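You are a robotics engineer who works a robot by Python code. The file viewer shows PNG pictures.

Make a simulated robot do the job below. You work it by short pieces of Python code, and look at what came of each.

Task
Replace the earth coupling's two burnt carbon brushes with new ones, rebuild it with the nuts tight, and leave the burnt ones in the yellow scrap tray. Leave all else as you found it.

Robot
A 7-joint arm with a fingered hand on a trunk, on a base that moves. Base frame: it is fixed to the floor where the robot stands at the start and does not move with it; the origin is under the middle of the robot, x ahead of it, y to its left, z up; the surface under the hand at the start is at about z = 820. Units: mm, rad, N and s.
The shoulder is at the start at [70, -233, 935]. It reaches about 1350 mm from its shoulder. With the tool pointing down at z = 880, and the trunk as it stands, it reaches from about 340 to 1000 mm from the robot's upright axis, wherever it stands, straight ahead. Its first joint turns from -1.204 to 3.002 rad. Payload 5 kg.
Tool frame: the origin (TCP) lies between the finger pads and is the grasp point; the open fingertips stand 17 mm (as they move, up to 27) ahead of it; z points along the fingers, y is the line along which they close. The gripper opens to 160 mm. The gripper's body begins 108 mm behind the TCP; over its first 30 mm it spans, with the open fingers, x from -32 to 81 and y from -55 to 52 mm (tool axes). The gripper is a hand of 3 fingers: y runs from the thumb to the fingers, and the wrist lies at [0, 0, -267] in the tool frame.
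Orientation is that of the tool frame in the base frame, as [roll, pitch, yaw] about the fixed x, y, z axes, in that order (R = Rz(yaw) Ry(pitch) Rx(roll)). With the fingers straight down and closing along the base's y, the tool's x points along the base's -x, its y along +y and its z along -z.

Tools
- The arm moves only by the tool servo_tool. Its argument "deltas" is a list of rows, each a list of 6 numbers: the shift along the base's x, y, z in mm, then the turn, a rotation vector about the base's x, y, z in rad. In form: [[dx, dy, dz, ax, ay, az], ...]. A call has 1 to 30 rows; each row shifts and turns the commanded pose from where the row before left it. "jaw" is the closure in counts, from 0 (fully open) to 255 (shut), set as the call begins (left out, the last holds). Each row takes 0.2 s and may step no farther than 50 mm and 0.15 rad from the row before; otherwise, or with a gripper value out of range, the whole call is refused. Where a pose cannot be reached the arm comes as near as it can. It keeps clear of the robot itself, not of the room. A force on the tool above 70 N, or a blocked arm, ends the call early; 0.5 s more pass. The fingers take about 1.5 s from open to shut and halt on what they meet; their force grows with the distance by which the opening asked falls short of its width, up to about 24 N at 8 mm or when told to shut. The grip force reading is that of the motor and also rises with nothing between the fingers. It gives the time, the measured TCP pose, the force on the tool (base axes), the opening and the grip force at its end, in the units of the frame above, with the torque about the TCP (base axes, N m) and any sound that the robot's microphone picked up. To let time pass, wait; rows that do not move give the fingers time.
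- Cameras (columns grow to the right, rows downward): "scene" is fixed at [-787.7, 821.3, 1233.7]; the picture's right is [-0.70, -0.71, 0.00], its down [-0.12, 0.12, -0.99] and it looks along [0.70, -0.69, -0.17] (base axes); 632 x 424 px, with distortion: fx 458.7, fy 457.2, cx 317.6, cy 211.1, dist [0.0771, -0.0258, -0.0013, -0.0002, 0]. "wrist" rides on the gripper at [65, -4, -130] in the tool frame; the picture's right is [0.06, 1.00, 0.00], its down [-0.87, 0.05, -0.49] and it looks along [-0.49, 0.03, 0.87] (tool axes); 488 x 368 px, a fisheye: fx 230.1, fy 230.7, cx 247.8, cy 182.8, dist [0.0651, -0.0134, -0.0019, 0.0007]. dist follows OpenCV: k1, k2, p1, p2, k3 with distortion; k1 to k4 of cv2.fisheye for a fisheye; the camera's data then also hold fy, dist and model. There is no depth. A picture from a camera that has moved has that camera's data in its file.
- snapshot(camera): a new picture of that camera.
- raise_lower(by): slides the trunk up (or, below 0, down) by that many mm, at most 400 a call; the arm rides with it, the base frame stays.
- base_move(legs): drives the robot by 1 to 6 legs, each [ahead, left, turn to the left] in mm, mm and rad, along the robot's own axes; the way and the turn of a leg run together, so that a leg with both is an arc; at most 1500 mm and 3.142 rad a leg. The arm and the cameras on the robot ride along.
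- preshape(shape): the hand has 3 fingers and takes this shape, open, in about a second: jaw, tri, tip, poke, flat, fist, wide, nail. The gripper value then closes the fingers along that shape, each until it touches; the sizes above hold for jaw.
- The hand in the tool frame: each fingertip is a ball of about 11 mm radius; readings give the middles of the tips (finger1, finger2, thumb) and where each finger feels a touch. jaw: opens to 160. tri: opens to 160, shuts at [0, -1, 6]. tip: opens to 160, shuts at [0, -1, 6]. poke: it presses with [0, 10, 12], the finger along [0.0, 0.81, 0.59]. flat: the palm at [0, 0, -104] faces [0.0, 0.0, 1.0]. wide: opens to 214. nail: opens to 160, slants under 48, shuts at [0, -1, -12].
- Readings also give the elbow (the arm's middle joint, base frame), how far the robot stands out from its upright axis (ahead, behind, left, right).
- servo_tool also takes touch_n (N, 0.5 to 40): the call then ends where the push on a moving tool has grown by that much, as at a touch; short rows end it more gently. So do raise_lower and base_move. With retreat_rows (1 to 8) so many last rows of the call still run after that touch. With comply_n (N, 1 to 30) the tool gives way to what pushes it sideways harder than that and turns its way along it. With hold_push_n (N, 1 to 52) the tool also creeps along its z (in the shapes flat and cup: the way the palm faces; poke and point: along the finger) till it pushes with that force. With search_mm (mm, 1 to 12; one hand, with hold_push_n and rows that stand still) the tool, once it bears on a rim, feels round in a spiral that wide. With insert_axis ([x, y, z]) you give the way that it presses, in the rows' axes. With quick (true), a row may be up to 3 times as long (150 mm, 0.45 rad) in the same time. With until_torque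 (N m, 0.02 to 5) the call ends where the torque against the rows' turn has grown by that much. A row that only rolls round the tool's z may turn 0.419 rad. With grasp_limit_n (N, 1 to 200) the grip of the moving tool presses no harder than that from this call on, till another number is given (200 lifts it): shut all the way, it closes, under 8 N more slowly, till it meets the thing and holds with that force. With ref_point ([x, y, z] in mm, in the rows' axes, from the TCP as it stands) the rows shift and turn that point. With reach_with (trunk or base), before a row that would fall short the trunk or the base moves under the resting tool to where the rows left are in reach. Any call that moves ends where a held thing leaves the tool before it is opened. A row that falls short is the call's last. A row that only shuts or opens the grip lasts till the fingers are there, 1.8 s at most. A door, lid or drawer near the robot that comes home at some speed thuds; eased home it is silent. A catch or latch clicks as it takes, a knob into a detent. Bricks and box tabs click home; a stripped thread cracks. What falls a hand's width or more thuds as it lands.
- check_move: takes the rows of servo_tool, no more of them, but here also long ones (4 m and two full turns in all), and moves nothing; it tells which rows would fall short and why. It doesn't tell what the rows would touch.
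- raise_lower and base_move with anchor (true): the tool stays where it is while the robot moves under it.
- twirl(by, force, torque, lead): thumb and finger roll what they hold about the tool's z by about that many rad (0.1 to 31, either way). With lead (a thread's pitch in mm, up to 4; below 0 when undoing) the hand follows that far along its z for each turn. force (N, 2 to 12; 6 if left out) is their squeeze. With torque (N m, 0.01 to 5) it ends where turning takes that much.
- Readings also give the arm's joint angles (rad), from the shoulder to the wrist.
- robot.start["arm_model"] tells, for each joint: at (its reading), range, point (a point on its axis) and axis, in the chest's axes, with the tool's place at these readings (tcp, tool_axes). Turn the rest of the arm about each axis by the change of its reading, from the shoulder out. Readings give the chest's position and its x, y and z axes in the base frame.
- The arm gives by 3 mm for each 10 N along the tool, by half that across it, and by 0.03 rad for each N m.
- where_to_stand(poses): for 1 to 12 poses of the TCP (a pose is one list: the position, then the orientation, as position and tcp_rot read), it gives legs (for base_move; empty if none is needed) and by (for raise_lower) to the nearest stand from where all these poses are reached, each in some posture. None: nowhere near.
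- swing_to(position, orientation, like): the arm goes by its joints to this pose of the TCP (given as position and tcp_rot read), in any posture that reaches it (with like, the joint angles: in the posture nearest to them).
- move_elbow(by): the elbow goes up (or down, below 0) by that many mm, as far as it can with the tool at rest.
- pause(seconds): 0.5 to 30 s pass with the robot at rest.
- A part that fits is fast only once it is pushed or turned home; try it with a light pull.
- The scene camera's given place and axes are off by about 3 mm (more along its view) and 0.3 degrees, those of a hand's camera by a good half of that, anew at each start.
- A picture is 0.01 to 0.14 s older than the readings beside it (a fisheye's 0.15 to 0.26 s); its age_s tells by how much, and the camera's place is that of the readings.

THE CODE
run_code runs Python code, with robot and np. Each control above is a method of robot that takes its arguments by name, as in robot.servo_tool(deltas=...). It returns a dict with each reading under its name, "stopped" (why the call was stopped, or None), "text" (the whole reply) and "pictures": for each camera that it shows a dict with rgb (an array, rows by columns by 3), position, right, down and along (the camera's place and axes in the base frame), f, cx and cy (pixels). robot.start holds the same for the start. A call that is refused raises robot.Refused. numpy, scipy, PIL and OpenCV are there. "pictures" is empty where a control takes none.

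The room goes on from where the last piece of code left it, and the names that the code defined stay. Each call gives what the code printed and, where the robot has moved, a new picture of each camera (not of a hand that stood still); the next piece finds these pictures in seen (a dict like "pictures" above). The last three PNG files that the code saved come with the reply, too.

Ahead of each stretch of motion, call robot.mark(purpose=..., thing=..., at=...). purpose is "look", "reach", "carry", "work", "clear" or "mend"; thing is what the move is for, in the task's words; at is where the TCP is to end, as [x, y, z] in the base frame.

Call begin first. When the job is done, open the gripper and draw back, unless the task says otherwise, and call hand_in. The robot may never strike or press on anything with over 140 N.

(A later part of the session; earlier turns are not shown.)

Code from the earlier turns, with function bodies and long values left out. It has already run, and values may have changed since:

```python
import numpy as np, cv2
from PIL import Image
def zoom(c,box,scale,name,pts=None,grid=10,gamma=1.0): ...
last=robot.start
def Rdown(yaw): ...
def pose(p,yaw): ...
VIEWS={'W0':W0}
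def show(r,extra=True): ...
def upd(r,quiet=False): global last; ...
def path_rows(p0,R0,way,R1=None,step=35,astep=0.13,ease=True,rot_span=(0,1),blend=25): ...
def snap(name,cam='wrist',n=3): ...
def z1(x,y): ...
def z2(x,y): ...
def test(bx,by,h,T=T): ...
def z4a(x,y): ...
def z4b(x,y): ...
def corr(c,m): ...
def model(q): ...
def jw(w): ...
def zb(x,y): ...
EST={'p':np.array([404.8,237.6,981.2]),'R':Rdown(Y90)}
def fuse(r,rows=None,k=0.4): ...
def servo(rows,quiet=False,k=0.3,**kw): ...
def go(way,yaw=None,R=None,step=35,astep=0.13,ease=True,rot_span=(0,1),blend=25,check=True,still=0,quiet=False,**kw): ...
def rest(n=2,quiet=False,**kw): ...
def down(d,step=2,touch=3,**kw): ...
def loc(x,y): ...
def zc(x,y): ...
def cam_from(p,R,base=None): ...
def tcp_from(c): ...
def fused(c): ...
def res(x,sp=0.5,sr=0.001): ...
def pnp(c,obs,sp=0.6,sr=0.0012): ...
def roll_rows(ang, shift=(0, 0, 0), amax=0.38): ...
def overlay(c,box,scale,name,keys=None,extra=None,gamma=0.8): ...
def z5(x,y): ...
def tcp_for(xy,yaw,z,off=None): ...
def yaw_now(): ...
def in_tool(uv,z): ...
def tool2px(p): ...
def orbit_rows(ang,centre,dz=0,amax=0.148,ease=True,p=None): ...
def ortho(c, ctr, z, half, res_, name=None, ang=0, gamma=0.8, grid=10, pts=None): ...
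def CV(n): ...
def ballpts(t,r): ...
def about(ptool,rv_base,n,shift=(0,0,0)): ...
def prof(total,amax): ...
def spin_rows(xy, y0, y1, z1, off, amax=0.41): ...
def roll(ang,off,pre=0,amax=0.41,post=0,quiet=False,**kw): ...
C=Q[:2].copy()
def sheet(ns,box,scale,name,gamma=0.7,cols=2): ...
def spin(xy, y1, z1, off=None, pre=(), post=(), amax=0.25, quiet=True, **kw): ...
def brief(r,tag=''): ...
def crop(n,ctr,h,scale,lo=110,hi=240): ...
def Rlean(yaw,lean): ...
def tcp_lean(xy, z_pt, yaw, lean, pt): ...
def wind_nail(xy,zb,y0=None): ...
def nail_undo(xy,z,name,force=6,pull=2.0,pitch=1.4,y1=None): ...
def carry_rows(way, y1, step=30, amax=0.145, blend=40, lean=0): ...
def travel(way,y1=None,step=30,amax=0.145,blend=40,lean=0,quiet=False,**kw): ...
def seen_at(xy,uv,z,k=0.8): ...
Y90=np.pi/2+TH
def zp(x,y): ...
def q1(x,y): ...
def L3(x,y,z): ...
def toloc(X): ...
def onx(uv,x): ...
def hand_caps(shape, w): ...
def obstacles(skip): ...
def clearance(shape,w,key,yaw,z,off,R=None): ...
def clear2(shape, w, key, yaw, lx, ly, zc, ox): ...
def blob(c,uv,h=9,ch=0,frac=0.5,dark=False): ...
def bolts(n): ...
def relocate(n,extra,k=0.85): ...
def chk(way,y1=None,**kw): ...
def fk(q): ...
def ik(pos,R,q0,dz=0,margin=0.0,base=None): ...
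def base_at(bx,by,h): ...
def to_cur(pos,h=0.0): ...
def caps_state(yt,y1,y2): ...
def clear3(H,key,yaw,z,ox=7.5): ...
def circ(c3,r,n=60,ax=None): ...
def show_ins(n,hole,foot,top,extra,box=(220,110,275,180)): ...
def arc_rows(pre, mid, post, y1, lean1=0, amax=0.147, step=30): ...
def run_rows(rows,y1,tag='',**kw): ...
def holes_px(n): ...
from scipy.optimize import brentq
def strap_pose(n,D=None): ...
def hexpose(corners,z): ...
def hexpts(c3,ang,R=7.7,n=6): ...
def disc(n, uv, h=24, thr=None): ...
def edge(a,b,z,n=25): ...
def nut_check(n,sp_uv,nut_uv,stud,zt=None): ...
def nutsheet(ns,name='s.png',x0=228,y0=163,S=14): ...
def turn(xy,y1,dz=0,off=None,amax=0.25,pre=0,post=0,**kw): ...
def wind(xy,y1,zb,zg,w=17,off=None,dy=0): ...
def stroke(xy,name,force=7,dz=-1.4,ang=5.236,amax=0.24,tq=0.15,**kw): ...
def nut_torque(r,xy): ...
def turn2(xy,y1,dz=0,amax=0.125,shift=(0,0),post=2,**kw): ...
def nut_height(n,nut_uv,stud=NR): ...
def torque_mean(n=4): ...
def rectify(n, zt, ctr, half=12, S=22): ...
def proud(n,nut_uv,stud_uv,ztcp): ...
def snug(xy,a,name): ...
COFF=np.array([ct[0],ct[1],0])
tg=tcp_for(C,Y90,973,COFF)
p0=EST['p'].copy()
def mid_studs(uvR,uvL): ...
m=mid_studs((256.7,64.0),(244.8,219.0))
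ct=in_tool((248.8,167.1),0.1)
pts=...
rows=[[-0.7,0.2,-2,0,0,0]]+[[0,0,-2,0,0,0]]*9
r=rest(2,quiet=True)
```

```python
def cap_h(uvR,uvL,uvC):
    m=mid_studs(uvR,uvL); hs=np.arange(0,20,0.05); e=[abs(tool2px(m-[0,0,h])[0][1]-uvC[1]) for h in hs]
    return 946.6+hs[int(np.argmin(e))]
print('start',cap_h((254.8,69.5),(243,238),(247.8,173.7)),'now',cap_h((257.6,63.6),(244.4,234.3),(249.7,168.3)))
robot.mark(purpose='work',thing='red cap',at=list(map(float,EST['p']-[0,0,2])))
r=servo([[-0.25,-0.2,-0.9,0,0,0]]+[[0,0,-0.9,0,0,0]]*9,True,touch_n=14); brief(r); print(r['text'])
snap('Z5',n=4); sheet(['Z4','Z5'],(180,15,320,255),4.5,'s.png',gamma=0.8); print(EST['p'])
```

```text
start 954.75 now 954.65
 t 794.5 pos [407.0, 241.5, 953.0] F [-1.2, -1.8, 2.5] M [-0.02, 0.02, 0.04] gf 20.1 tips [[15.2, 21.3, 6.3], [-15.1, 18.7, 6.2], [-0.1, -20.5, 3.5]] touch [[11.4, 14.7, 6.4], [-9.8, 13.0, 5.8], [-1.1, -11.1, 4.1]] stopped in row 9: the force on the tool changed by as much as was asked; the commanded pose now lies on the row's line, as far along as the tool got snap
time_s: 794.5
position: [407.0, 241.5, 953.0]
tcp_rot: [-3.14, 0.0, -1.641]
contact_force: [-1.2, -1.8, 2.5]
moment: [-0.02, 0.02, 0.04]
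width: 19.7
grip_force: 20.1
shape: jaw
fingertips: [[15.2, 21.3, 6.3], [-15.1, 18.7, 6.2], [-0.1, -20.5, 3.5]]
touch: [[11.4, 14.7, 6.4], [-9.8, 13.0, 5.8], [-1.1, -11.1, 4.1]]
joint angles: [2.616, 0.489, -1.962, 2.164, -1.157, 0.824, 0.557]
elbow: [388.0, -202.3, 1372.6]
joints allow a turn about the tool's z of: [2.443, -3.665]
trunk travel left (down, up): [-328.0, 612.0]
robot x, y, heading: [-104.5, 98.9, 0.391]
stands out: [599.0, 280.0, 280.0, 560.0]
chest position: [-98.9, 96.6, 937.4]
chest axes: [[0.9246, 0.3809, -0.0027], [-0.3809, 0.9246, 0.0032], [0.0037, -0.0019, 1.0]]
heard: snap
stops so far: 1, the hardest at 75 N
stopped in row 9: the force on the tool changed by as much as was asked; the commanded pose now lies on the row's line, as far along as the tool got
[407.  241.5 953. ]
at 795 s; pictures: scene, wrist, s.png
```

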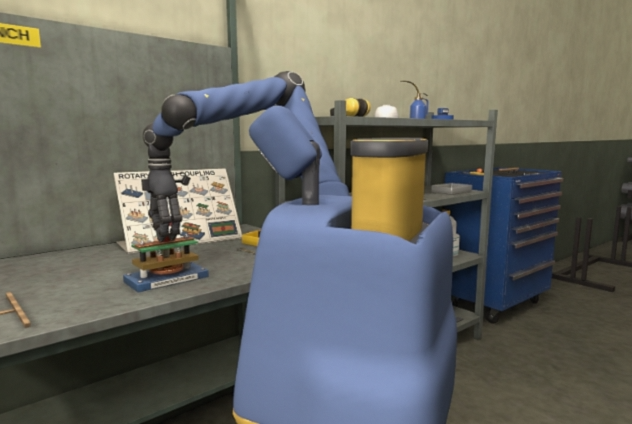

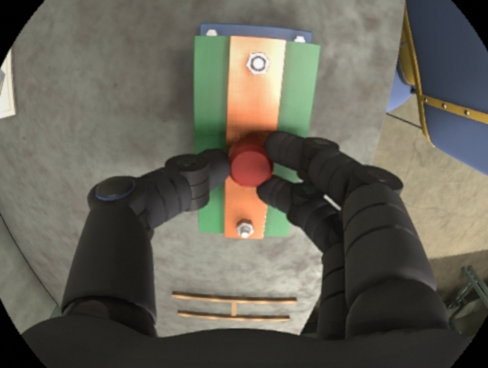

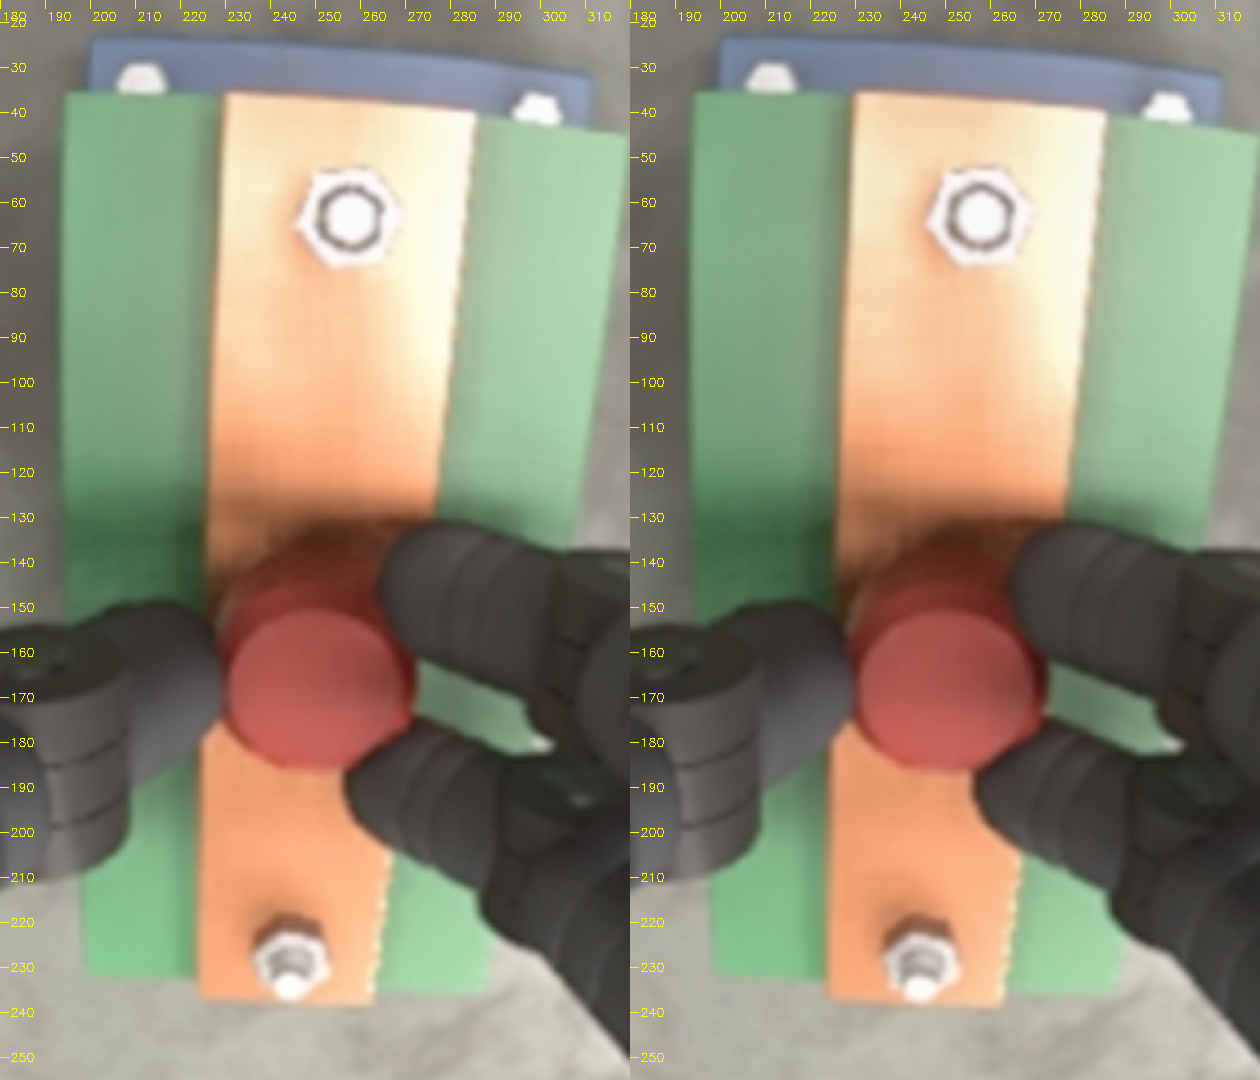

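```python
p0=np.array(last['position'])
robot.mark(purpose='clear',thing='red cap',at=list(p0+[-25,-5,120]))
r=rest(3,quiet=True,jaw=jw(55))
print(r['width'],r['contact_force'],r['touch'],r['stopped'])
if r['width']>30:
    r=travel([p0+[0,0,45], p0+[-25,-5,120]],step=20,jaw=jw(70))
    print(r['text'])
```

```text
Traceback (most recent call last):
  File "code223", line 4, in <module>
    print(r['width'],r['contact_force'],r['touch'],r['stopped'])
                                        ~^^^^^^^^^
KeyError: 'touch'
at 797 s; pictures: scene, wrist
```

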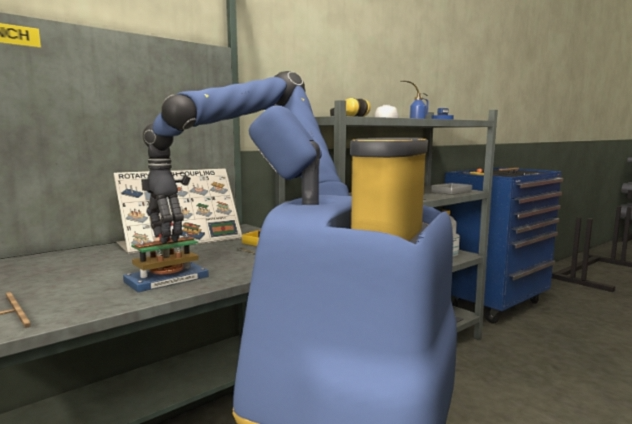

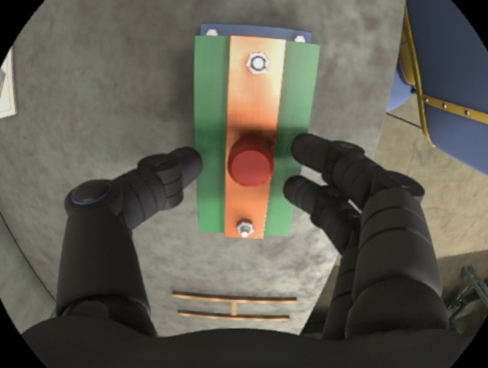

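```python
print(last['width'],last['contact_force'])
r=travel([p0+[0,0,45], p0+[-25,-5,120]],step=20)
print(r['text'])
c=snap('F1'); s=snap('F2','scene')
zoom(c,(160,20,340,240),4,'f1.png',grid=0)
zoom(s,(100,190,290,310),5,'f2.png',grid=0)
```

```text
54.3 [0.2, 0.0, -0.1]
travel t 798.7 pos [381.2, 236.3, 1071.7] F [0.3, 0.6, 0.2] M [-0.01, -0.01, -0.03] gf 0.0 tips [[14.5, 38.6, 6.7], [-15.3, 37.9, 7.4], [-0.2, -39.1, 4.6]] touch None  
time_s: 798.7
position: [381.2, 236.3, 1071.7]
tcp_rot: [-3.138, 0.0, -1.641]
contact_force: [0.3, 0.6, 0.2]
moment: [-0.01, -0.01, -0.03]
width: 54.3
grip_force: 0.0
shape: jaw
fingertips: [[14.5, 38.6, 6.7], [-15.3, 37.9, 7.4], [-0.2, -39.1, 4.6]]
joint angles: [2.773, 0.456, -1.944, 2.032, -1.279, 1.033, 0.412]
elbow: [318.7, -212.7, 1417.2]
joints allow a turn about the tool's z of: [2.618, -3.491]
trunk travel left (down, up): [-328.0, 612.0]
robot x, y, heading: [-104.5, 98.9, 0.391]
stands out: [583.0, 280.0, 280.0, 541.0]
chest position: [-99.6, 97.7, 937.0]
chest axes: [[0.9246, 0.3809, -0.0026], [-0.3809, 0.9246, 0.0028], [0.0035, -0.0016, 1.0]]
stops so far: 1, the hardest at 75 N
at 799 s; pictures: scene, wrist, f1.png, f2.png
```

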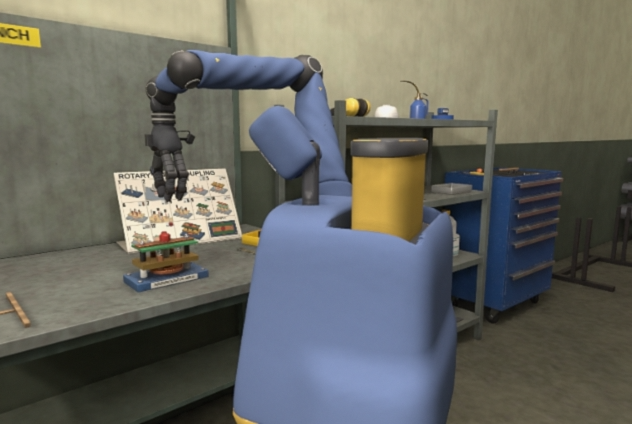

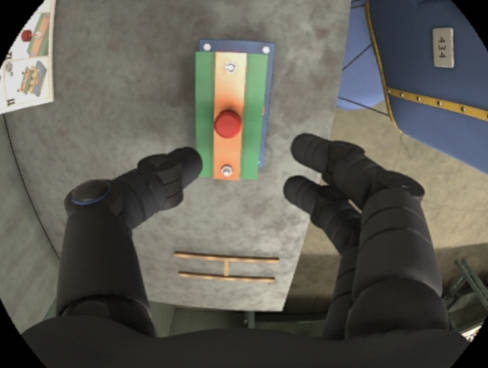

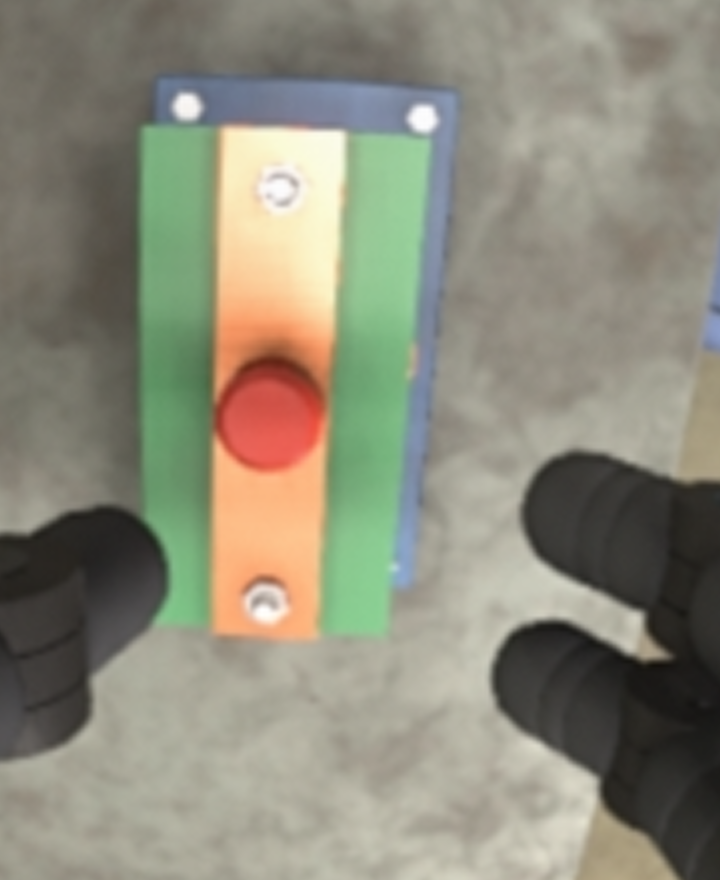

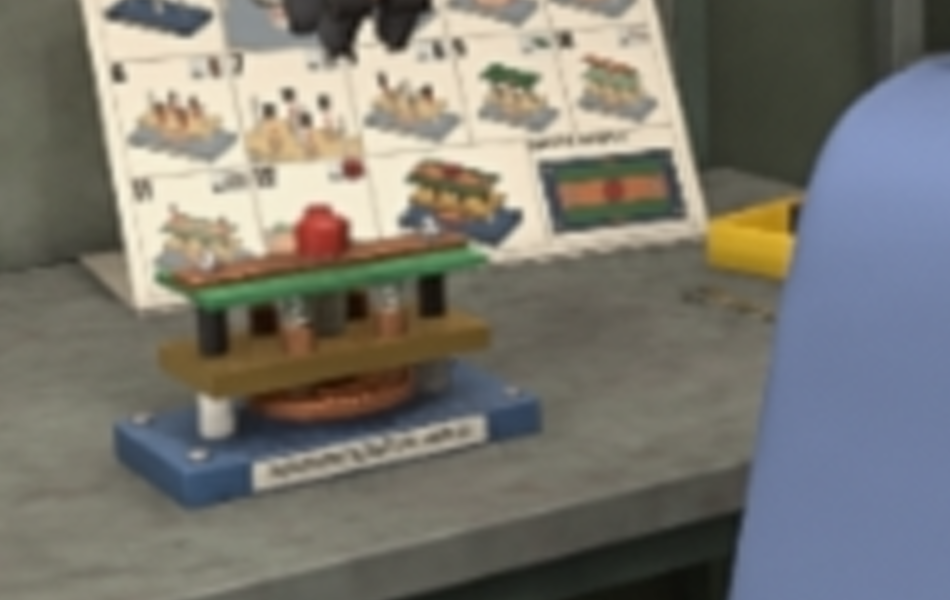

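```python
s0=robot.start['pictures']['scene']
zoom(s0,(100,190,290,310),5,'f0.png',grid=0)
a=Image.open('f0.png'); b=Image.open('f2.png')
im=Image.new('RGB',(a.width,a.height*2)); im.paste(a,(0,0)); im.paste(b,(0,a.height)); im.save('cmp.png')
if 'X6' in VIEWS: zoom(VIEWS['X6'],(0,0,488,368),2,'x6.png',grid=0)
```

```text
at 799 s; pictures: f0.png, cmp.png, x6.png
```

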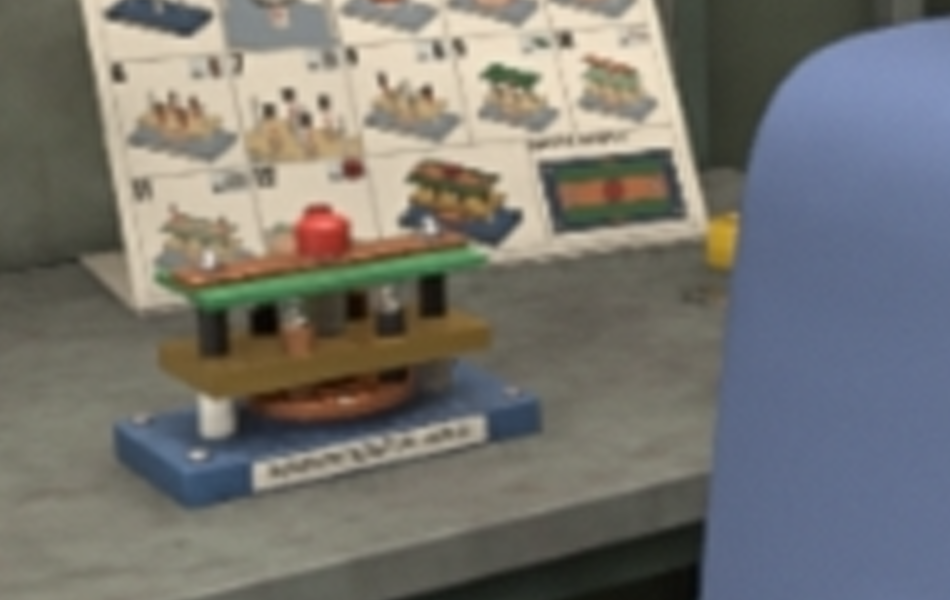

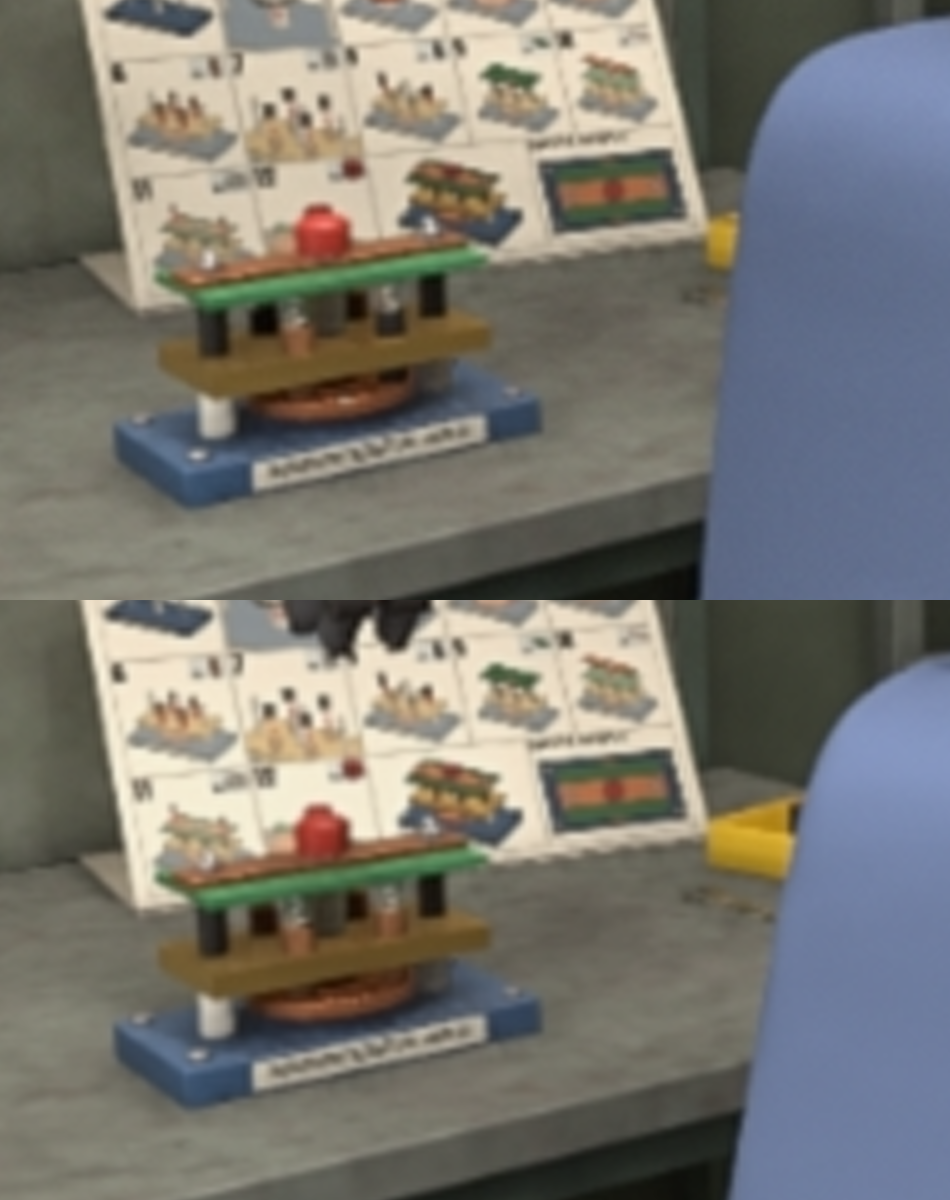

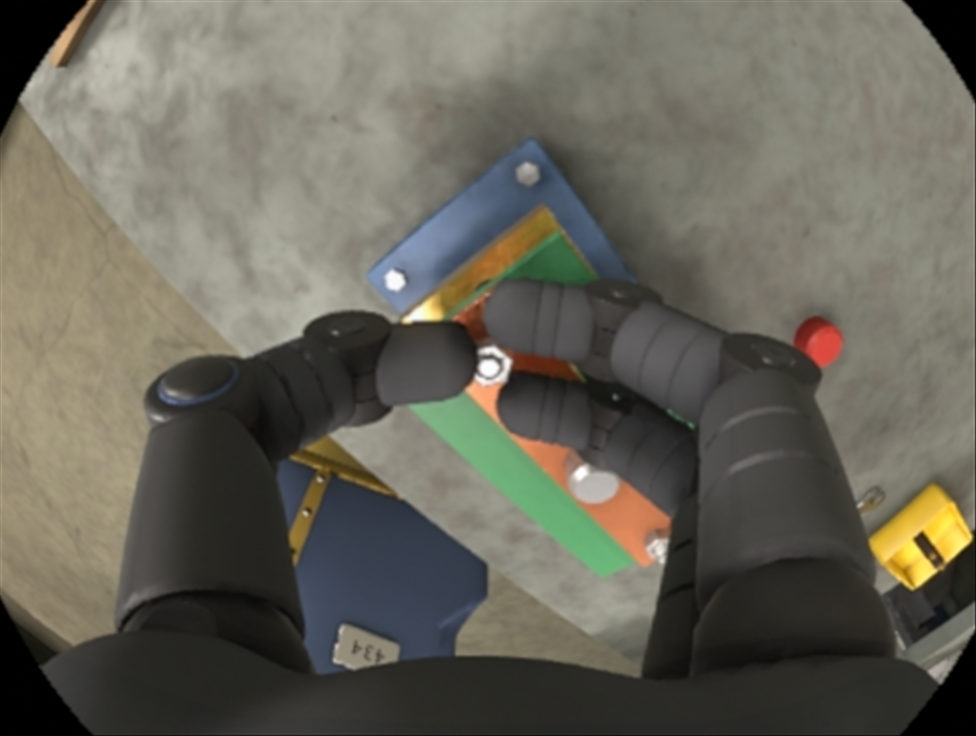

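Request:
hand_in()

```text
Handed in.
```

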